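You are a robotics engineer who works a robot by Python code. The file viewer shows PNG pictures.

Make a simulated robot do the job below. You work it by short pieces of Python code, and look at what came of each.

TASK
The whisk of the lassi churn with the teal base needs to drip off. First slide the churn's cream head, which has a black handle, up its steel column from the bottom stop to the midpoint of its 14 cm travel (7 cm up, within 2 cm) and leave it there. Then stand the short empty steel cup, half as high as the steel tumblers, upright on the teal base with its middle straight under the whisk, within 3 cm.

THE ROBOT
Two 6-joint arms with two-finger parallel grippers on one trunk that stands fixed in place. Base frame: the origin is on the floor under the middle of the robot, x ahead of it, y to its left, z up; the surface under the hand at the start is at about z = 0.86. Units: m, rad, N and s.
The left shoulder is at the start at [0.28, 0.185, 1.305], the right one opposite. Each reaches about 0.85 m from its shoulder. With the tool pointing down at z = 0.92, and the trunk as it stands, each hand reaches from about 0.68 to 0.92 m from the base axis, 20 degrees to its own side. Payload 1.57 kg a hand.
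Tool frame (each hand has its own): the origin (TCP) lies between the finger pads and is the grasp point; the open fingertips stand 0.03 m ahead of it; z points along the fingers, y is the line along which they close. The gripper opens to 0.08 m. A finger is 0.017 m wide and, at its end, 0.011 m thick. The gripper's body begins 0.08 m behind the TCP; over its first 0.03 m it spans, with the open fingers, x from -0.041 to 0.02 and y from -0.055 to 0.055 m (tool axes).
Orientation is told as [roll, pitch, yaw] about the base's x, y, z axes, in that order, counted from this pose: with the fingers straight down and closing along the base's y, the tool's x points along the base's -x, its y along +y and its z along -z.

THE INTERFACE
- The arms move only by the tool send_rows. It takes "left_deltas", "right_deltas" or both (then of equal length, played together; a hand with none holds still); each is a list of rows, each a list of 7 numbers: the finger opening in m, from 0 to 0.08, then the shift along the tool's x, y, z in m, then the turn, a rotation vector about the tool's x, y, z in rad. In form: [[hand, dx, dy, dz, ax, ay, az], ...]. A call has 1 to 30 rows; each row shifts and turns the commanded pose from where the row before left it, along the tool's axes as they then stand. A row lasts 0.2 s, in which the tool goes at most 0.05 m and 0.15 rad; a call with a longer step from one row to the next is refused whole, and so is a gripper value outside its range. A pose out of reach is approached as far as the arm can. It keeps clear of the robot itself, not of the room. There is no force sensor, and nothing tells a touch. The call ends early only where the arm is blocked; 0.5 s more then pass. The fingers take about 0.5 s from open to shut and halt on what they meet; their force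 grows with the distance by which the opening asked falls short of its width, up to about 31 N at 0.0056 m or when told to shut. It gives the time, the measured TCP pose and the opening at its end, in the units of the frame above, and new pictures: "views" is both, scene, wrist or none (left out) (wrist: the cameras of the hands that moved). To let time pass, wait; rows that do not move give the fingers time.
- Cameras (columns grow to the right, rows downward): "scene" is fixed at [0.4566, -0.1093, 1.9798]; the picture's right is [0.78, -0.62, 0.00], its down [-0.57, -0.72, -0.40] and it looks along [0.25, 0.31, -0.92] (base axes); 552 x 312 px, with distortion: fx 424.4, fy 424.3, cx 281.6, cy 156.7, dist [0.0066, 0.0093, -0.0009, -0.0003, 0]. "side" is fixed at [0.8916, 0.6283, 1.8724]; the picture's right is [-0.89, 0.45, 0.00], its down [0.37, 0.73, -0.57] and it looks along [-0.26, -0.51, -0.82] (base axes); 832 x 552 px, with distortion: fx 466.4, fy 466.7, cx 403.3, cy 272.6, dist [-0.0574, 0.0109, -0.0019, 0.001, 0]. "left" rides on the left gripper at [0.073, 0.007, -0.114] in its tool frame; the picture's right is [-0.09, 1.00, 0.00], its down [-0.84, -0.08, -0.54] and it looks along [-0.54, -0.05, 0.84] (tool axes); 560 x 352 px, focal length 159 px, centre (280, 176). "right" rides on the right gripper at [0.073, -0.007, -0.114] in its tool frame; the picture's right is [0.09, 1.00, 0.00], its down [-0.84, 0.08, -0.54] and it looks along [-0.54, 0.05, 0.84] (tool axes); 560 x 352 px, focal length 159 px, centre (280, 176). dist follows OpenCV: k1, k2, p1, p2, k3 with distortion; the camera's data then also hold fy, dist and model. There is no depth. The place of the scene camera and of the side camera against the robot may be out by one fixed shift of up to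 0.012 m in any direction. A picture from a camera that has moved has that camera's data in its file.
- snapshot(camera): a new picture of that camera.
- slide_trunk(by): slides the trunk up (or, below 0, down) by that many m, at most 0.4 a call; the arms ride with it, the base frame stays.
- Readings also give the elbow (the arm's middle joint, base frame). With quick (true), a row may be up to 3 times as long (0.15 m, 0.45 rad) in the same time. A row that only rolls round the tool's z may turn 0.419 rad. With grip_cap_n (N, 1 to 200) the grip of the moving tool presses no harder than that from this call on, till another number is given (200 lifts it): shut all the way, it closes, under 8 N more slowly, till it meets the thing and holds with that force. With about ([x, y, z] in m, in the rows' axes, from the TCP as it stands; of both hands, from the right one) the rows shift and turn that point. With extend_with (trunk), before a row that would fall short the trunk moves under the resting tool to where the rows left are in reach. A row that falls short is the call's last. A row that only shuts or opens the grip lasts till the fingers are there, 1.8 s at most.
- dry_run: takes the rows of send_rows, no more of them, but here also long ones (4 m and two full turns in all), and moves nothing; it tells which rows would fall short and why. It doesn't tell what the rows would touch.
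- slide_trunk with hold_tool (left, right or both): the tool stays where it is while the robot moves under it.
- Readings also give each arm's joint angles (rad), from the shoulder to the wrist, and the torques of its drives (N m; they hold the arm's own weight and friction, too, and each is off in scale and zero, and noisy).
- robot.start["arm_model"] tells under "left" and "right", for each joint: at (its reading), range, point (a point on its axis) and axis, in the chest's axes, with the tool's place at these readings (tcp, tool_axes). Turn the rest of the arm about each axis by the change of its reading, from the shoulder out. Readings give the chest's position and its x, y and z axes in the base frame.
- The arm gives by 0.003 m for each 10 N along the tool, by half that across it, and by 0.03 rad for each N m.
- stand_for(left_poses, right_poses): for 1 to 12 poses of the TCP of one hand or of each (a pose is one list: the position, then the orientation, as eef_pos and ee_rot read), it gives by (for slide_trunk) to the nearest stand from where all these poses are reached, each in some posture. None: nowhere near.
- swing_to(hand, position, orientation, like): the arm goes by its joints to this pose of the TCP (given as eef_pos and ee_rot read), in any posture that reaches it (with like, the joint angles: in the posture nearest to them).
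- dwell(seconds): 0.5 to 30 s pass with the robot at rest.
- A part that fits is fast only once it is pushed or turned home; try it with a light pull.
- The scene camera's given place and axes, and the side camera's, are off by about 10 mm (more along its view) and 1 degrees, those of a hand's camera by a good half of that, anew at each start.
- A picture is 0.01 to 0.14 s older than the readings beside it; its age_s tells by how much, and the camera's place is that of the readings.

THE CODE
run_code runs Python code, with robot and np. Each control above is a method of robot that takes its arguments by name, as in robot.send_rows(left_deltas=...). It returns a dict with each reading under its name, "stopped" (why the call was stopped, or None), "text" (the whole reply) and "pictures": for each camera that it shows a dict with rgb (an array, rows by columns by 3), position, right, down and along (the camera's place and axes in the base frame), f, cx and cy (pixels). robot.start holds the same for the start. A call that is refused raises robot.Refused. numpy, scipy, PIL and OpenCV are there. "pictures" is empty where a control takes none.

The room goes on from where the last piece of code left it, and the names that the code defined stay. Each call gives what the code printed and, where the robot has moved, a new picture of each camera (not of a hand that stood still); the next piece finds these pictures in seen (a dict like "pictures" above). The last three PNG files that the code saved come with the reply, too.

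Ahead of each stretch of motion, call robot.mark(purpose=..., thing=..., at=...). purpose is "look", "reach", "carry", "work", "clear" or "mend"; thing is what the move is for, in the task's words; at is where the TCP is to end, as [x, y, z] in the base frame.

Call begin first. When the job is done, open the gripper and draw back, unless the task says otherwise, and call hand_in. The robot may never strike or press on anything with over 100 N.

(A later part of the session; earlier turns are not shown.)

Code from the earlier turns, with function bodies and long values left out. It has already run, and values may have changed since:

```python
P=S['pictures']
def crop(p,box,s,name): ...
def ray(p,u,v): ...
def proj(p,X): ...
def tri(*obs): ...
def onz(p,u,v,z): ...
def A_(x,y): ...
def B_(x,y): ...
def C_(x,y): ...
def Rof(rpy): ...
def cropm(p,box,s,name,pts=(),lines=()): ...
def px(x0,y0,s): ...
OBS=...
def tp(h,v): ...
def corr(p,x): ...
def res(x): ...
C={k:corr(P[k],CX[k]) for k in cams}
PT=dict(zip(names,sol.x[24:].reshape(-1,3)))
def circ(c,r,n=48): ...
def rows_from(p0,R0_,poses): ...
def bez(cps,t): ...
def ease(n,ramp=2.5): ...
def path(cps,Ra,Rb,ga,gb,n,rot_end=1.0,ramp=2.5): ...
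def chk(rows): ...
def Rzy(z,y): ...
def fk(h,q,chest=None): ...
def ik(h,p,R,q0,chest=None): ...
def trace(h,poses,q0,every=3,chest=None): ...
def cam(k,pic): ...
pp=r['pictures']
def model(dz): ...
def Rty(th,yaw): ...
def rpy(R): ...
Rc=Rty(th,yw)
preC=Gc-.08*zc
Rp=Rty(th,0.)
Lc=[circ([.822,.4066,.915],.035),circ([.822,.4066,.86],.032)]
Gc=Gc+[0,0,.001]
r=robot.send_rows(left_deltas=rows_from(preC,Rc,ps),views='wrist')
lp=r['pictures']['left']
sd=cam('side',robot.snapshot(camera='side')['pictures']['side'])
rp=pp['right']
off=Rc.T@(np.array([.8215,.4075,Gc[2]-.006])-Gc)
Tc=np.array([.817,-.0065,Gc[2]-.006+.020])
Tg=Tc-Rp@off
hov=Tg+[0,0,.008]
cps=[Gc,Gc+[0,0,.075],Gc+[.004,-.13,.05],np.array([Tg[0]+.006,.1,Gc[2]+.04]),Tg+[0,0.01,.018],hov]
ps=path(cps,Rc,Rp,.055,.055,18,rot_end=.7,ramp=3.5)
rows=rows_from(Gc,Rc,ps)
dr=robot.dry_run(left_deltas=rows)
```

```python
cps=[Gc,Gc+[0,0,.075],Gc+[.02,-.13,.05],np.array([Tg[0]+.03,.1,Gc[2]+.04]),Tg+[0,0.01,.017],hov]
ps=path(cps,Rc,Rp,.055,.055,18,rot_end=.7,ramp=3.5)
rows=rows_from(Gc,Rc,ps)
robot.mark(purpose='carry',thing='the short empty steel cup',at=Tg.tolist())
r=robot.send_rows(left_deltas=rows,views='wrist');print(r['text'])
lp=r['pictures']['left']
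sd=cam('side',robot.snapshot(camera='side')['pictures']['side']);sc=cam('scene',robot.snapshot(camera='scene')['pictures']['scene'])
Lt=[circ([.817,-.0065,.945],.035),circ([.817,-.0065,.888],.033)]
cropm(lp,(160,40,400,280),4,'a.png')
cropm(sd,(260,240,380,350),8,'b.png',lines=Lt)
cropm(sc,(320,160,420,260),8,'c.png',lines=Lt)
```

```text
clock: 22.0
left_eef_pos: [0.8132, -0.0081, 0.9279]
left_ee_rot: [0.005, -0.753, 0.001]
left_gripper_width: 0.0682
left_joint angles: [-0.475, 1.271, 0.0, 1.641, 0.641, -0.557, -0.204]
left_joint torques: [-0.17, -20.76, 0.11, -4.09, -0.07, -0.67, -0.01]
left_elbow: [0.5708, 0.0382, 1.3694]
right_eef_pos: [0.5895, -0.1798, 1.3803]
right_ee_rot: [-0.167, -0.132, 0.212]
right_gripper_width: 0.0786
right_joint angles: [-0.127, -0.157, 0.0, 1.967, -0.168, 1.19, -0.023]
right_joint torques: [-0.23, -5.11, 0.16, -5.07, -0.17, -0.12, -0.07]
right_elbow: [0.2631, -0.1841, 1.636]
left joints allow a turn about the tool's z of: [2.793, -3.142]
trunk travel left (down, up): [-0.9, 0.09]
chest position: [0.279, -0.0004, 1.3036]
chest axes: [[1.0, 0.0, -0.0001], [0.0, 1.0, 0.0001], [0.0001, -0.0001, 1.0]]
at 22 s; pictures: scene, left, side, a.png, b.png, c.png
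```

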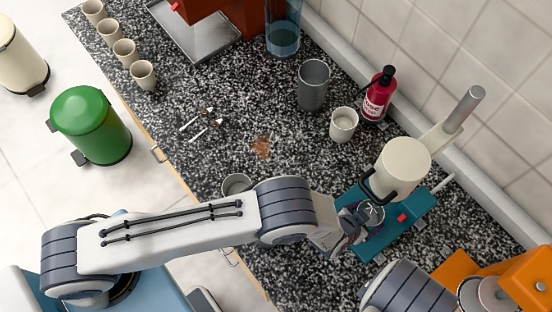

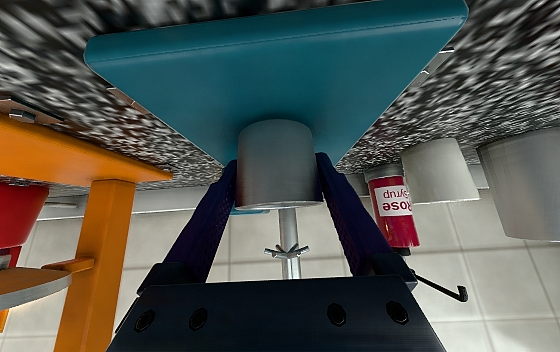

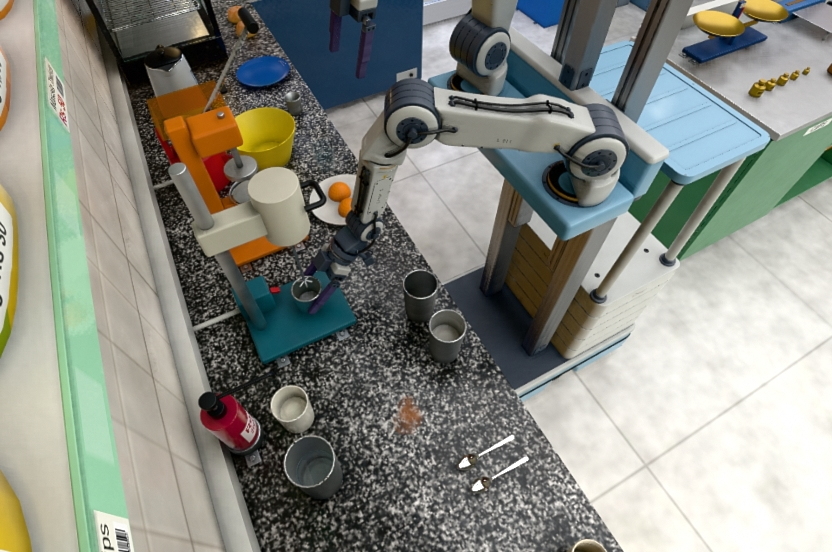

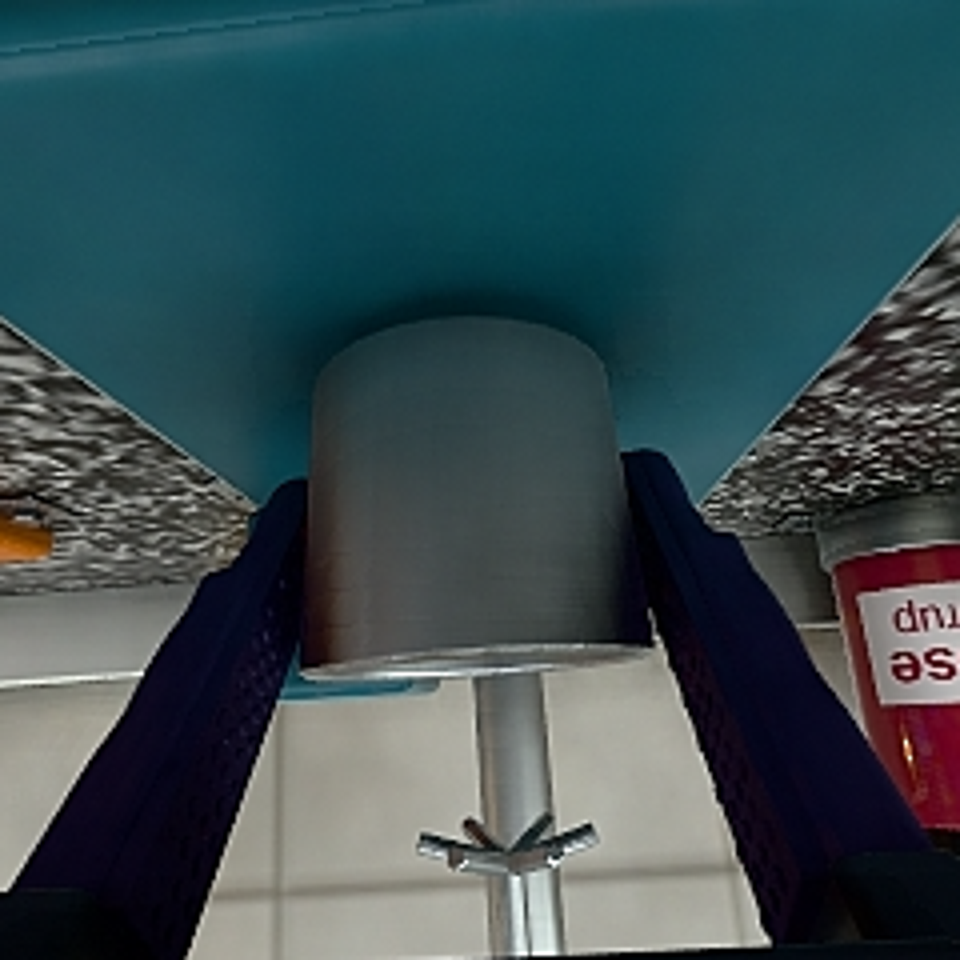

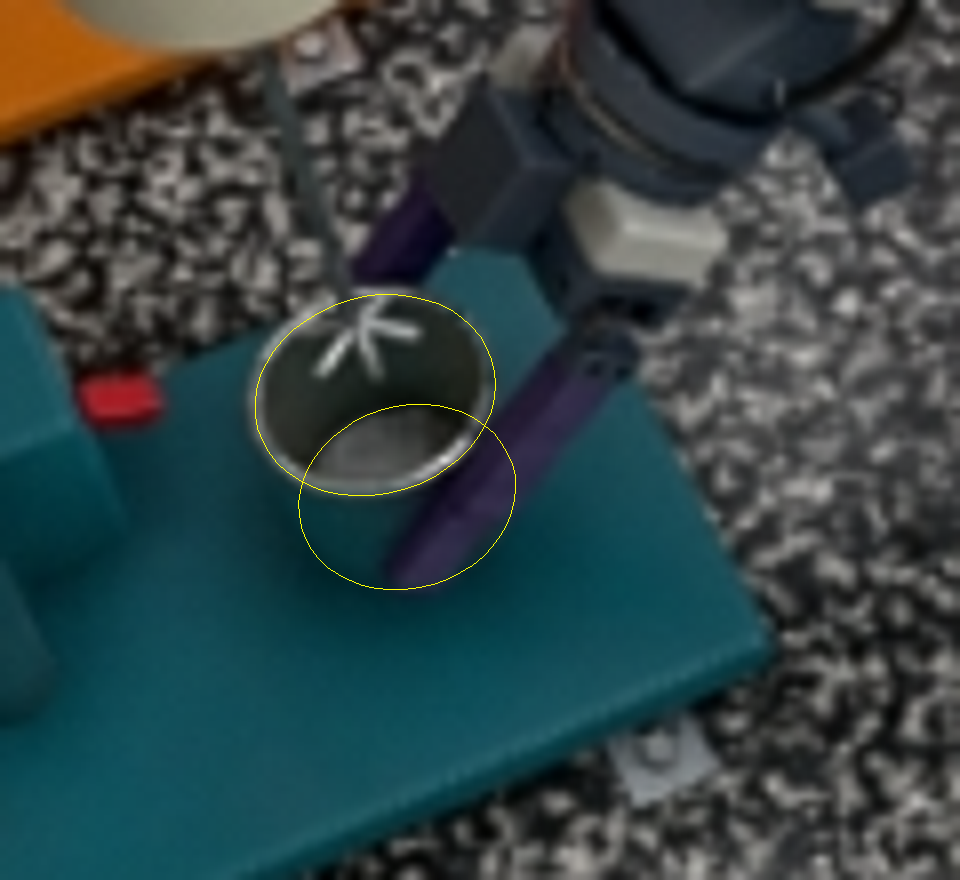

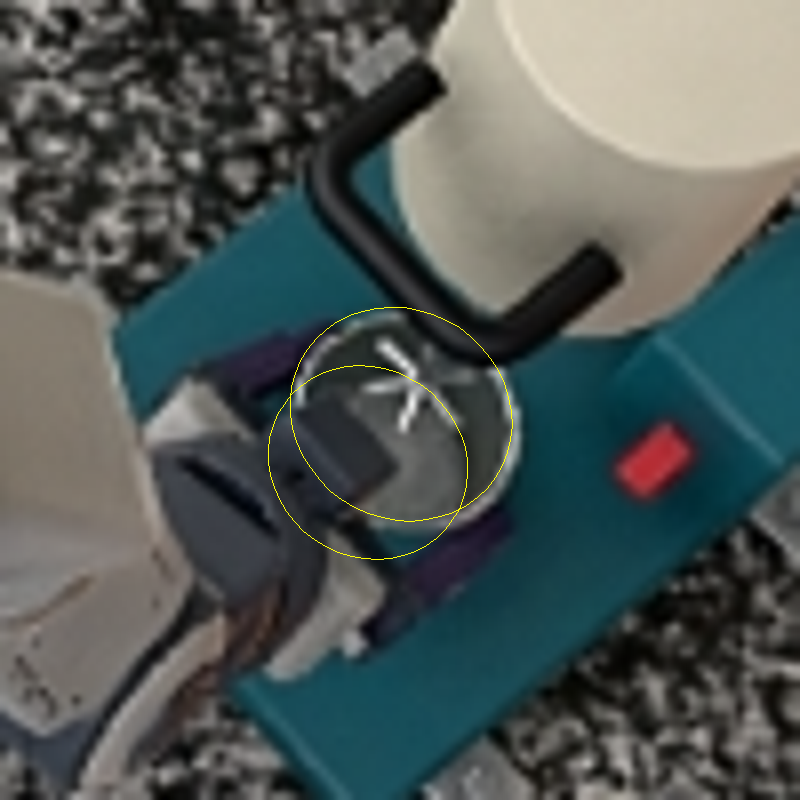

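```python
dn=hov+[0,.002,-.009]
ps=path([hov,dn],Rp,Rp,.055,.055,3,ramp=1.5)
r=robot.send_rows(left_deltas=rows_from(hov,Rp,ps),views='wrist');print(r['text'])
cropm(r['pictures']['left'],(160,40,400,280),4,'a.png')
```

```text
clock: 22.8
left_eef_pos: [0.8119, -0.0045, 0.9203]
left_ee_rot: [0.003, -0.753, 0.003]
left_gripper_width: 0.0682
left_joint angles: [-0.468, 1.29, 0.0, 1.634, 0.62, -0.565, -0.187]
left_joint torques: [0.71, -18.94, 0.05, -3.06, -0.06, -0.51, -0.01]
left_elbow: [0.5678, 0.0413, 1.3631]
right_eef_pos: [0.5895, -0.1797, 1.3804]
right_ee_rot: [-0.167, -0.132, 0.212]
right_gripper_width: 0.0786
right_joint angles: [-0.127, -0.157, 0.0, 1.967, -0.168, 1.19, -0.023]
right_joint torques: [-0.36, -4.88, 0.14, -5.07, -0.19, -0.13, -0.06]
right_elbow: [0.2631, -0.1841, 1.636]
left joints allow a turn about the tool's z of: [2.793, -3.142]
trunk travel left (down, up): [-0.9, 0.09]
chest position: [0.2789, -0.0003, 1.3036]
chest axes: [[1.0, 0.0, 0.0], [0.0, 1.0, 0.0], [0.0, 0.0, 1.0]]
at 23 s; pictures: scene, left, side, a.png
```

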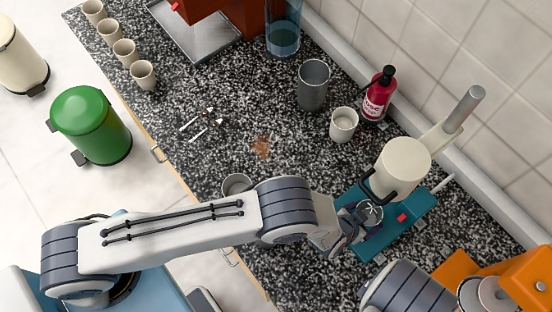

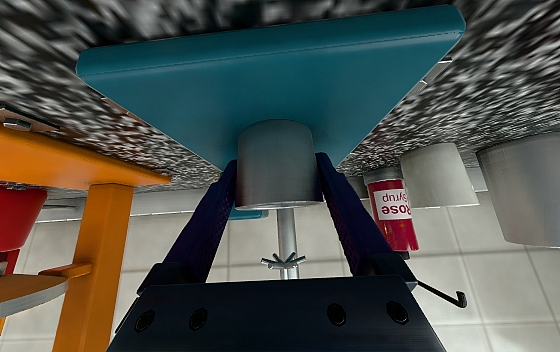

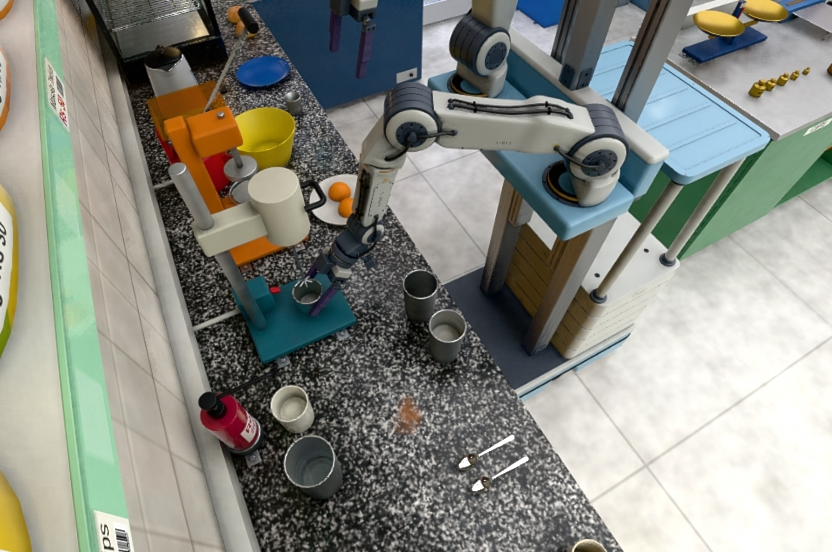

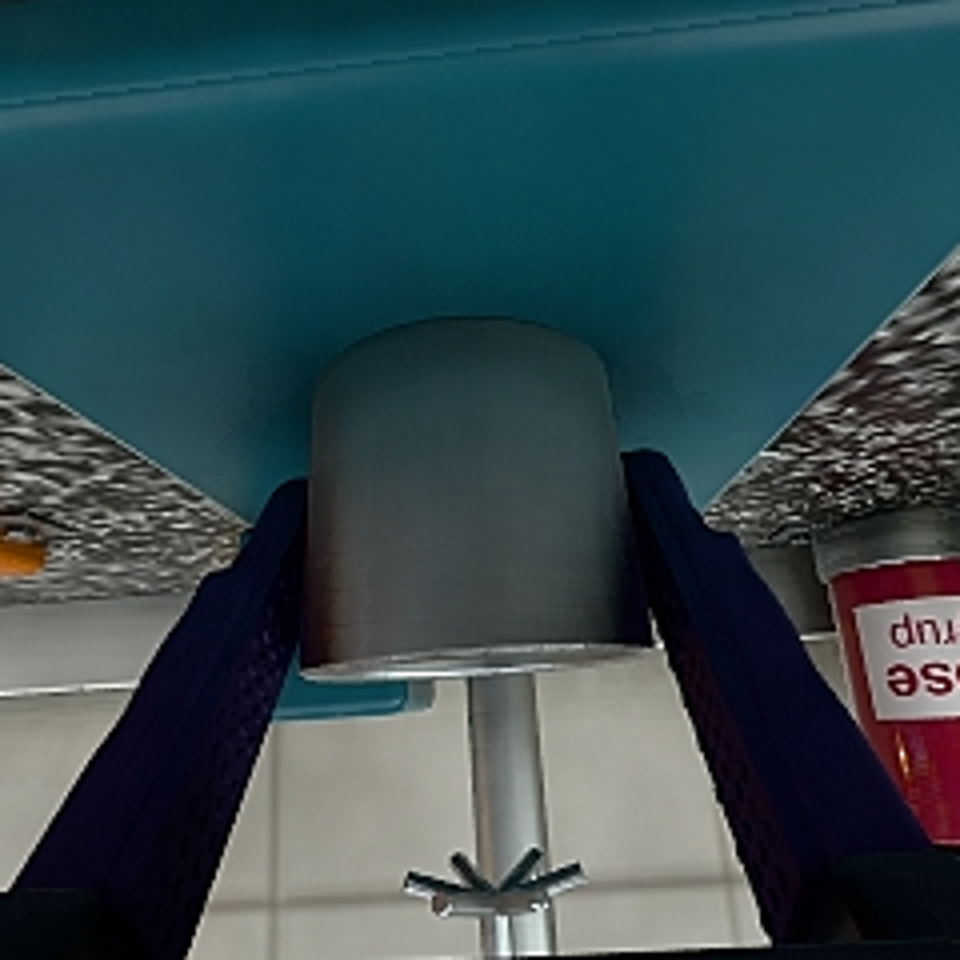

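```python
zp=Rp[:,2]
end=dn-.15*zp+[0,.04,.035]
ps=[(.08,dn,Rp),(.08,dn,Rp)]+path([dn,dn-.08*zp,dn-.13*zp,end],Rp,Rp,.08,.08,9,ramp=3)
rows=rows_from(dn,Rp,ps);print(chk(rows),end)
trace('left',ps,r['left_joint angles'],2)
dr=robot.dry_run(left_deltas=rows);print(dr['text'].split('\n')[0])
assert 'every row' in dr['text']
robot.mark(purpose='clear',thing='the short empty steel cup',at=end.tolist())
r=robot.send_rows(left_deltas=rows,views='wrist');print(r['text'])
sd=cam('side',robot.snapshot(camera='side')['pictures']['side']);sc=cam('scene',robot.snapshot(camera='scene')['pictures']['scene'])
Lt=[circ([.817,-.0065,.938],.035),circ([.817,-.0065,.88],.033)]+model(.07)
cropm(sd,(200,150,400,370),5,'a.png',lines=Lt)
cropm(sc,(310,120,460,270),7,'b.png',lines=Lt)
```

```text
(11, np.float64(0.0272), np.float64(0.0)) [0.70940629 0.03448327 1.06355388]
0 [ 0.812 -0.006  0.919] [-0.47  1.3   0.    1.63  0.62 -0.56 -0.18] 0.0 elbow [0.57 0.04 1.36] wrist [ 0.66 -0.01  1.08]
2 [ 0.806 -0.006  0.925] [-0.48  1.27  0.    1.67  0.61 -0.58 -0.17] 0.0 elbow [0.57 0.04 1.37] wrist [ 0.65 -0.01  1.09]
4 [ 0.776 -0.005  0.958] [-0.51  1.15  0.    1.84  0.6  -0.63 -0.12] 0.0 elbow [0.56 0.03 1.41] wrist [ 0.62 -0.    1.12]
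6 [0.741 0.001 1.   ] [-0.54  1.01  0.    2.04  0.6  -0.67 -0.08] 0.0 elbow [0.53 0.03 1.45] wrist [0.59 0.   1.16]
8 [0.716 0.02  1.043] [-0.53  0.85  0.    2.22  0.58 -0.69 -0.06] 0.0 elbow [0.51 0.05 1.5 ] wrist [0.56 0.02 1.21]
10 [0.709 0.034 1.064] [-0.5   0.77  0.    2.29  0.55 -0.68 -0.06] 0.0 elbow [0.5  0.06 1.52] wrist [0.56 0.03 1.23]
every row is in reach
clock: 25.4
left_eef_pos: [0.7091, 0.0357, 1.0626]
left_ee_rot: [-0.001, -0.754, 0.002]
left_gripper_width: 0.0798
left_joint angles: [-0.501, 0.773, 0.0, 2.286, 0.55, -0.682, -0.063]
left_joint torques: [0.43, -16.27, -0.11, -2.25, -0.02, -0.55, -0.04]
left_elbow: [0.5018, 0.0643, 1.5156]
right_eef_pos: [0.5894, -0.1797, 1.3803]
right_ee_rot: [-0.165, -0.132, 0.212]
right_gripper_width: 0.0786
right_joint angles: [-0.127, -0.157, 0.0, 1.967, -0.168, 1.19, -0.023]
right_joint torques: [-0.46, -5.37, 0.13, -5.05, -0.23, -0.11, -0.05]
right_elbow: [0.2631, -0.1841, 1.636]
left joints allow a turn about the tool's z of: [2.967, -2.967]
trunk travel left (down, up): [-0.9, 0.09]
chest position: [0.279, -0.0003, 1.3036]
chest axes: [[1.0, 0.0, -0.0001], [0.0, 1.0, 0.0], [0.0001, 0.0, 1.0]]
at 25 s; pictures: scene, left, side, a.png, b.png
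```

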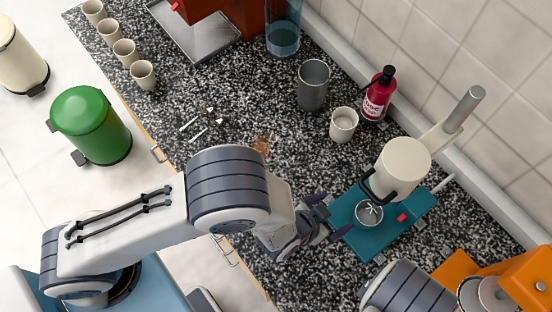

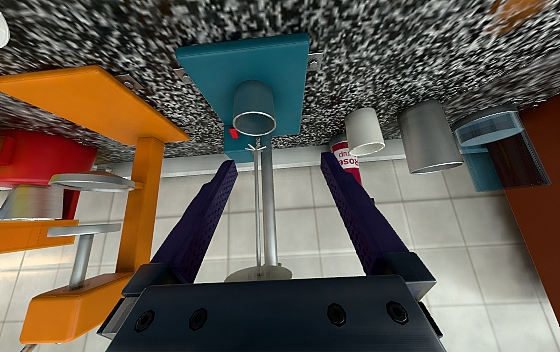

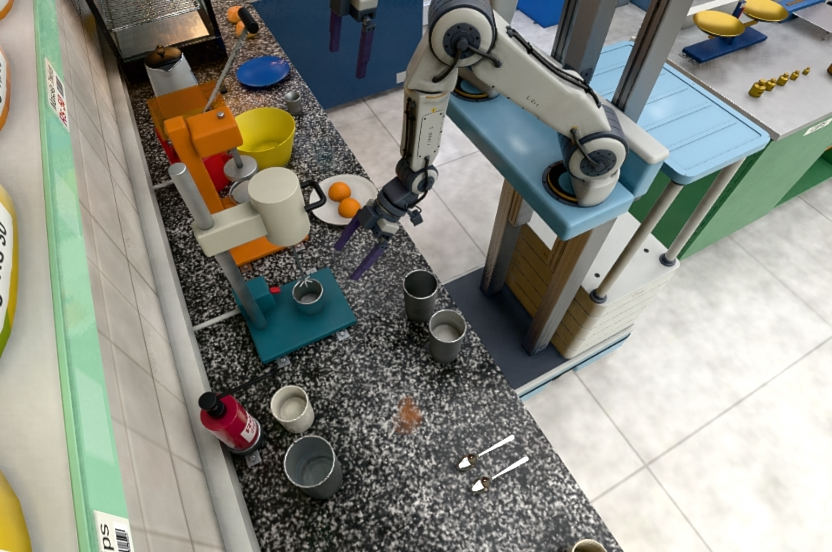

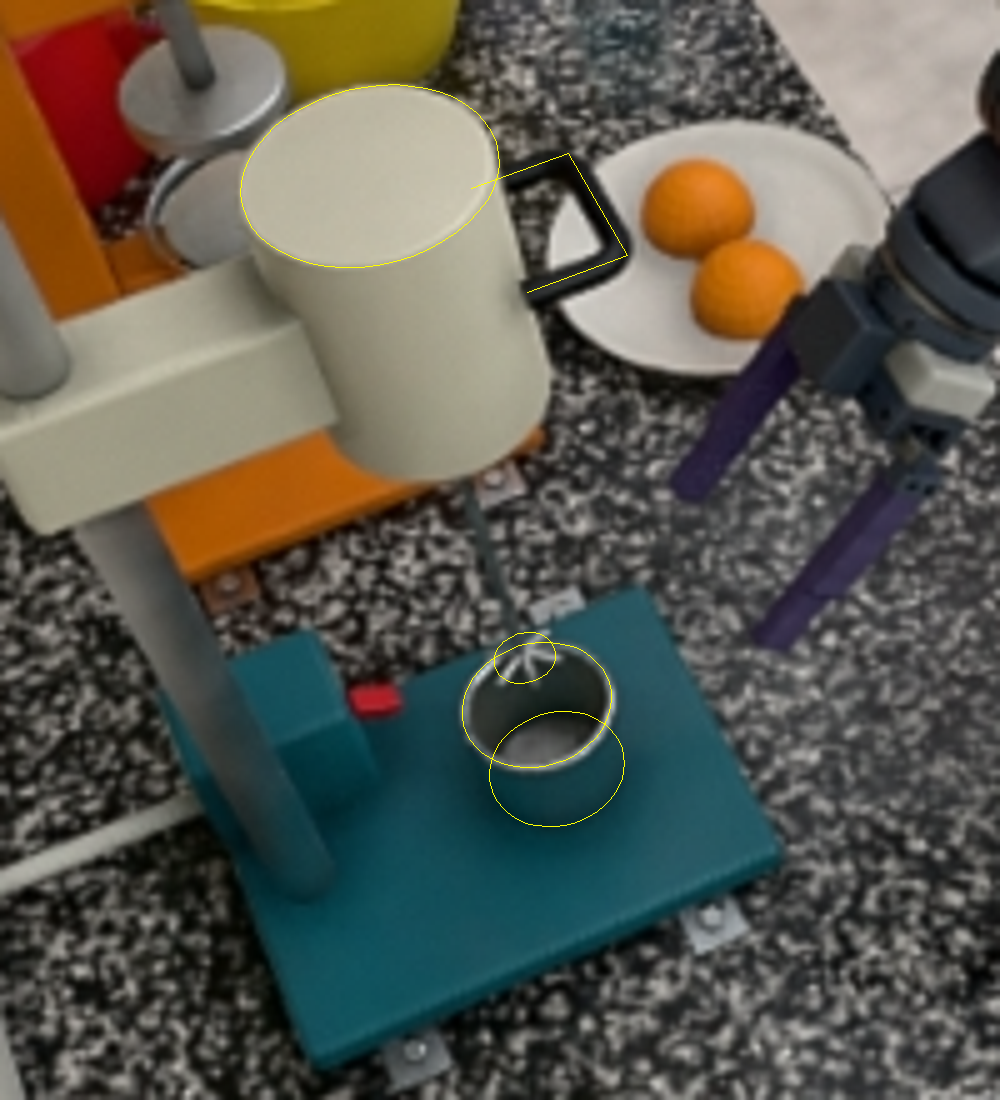

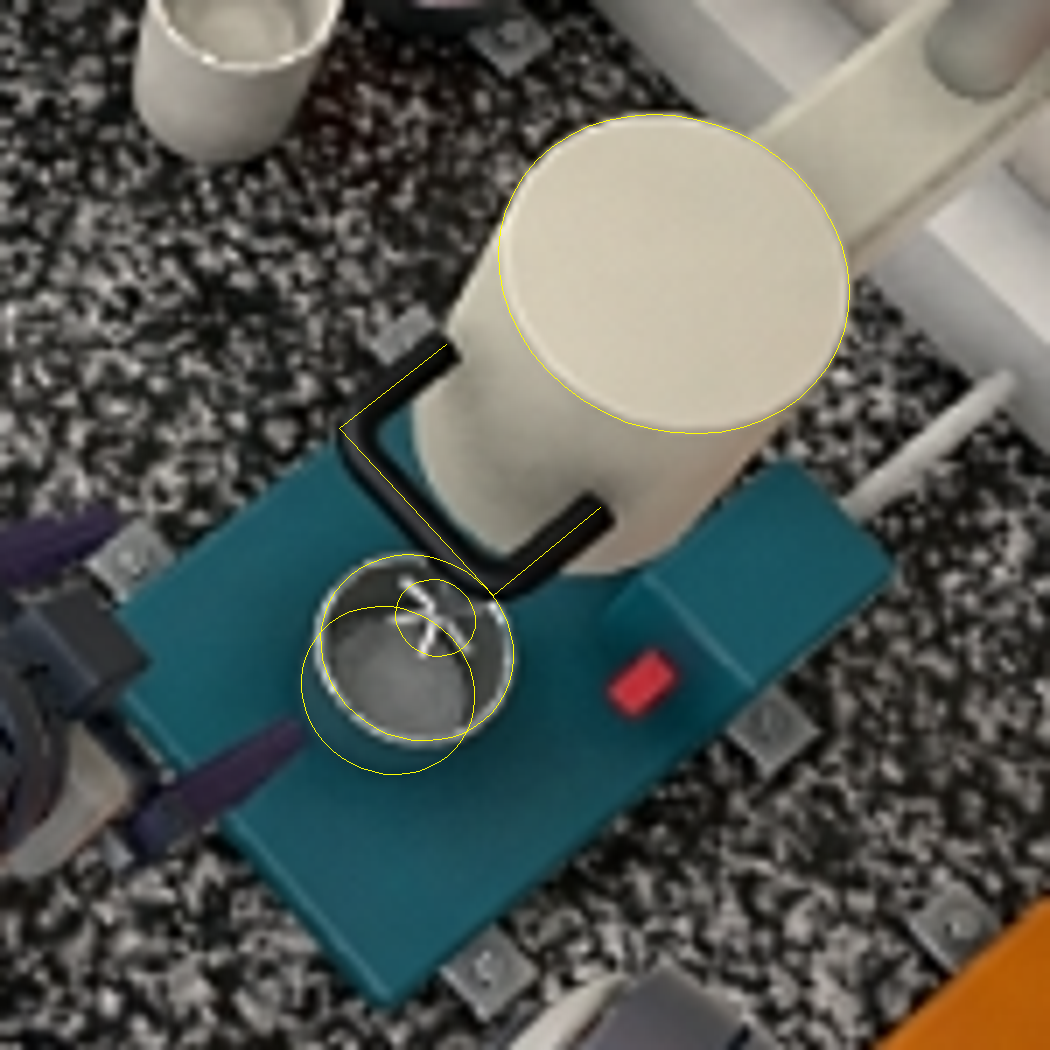

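Request:
hand_in()

```text
Handed in.
```

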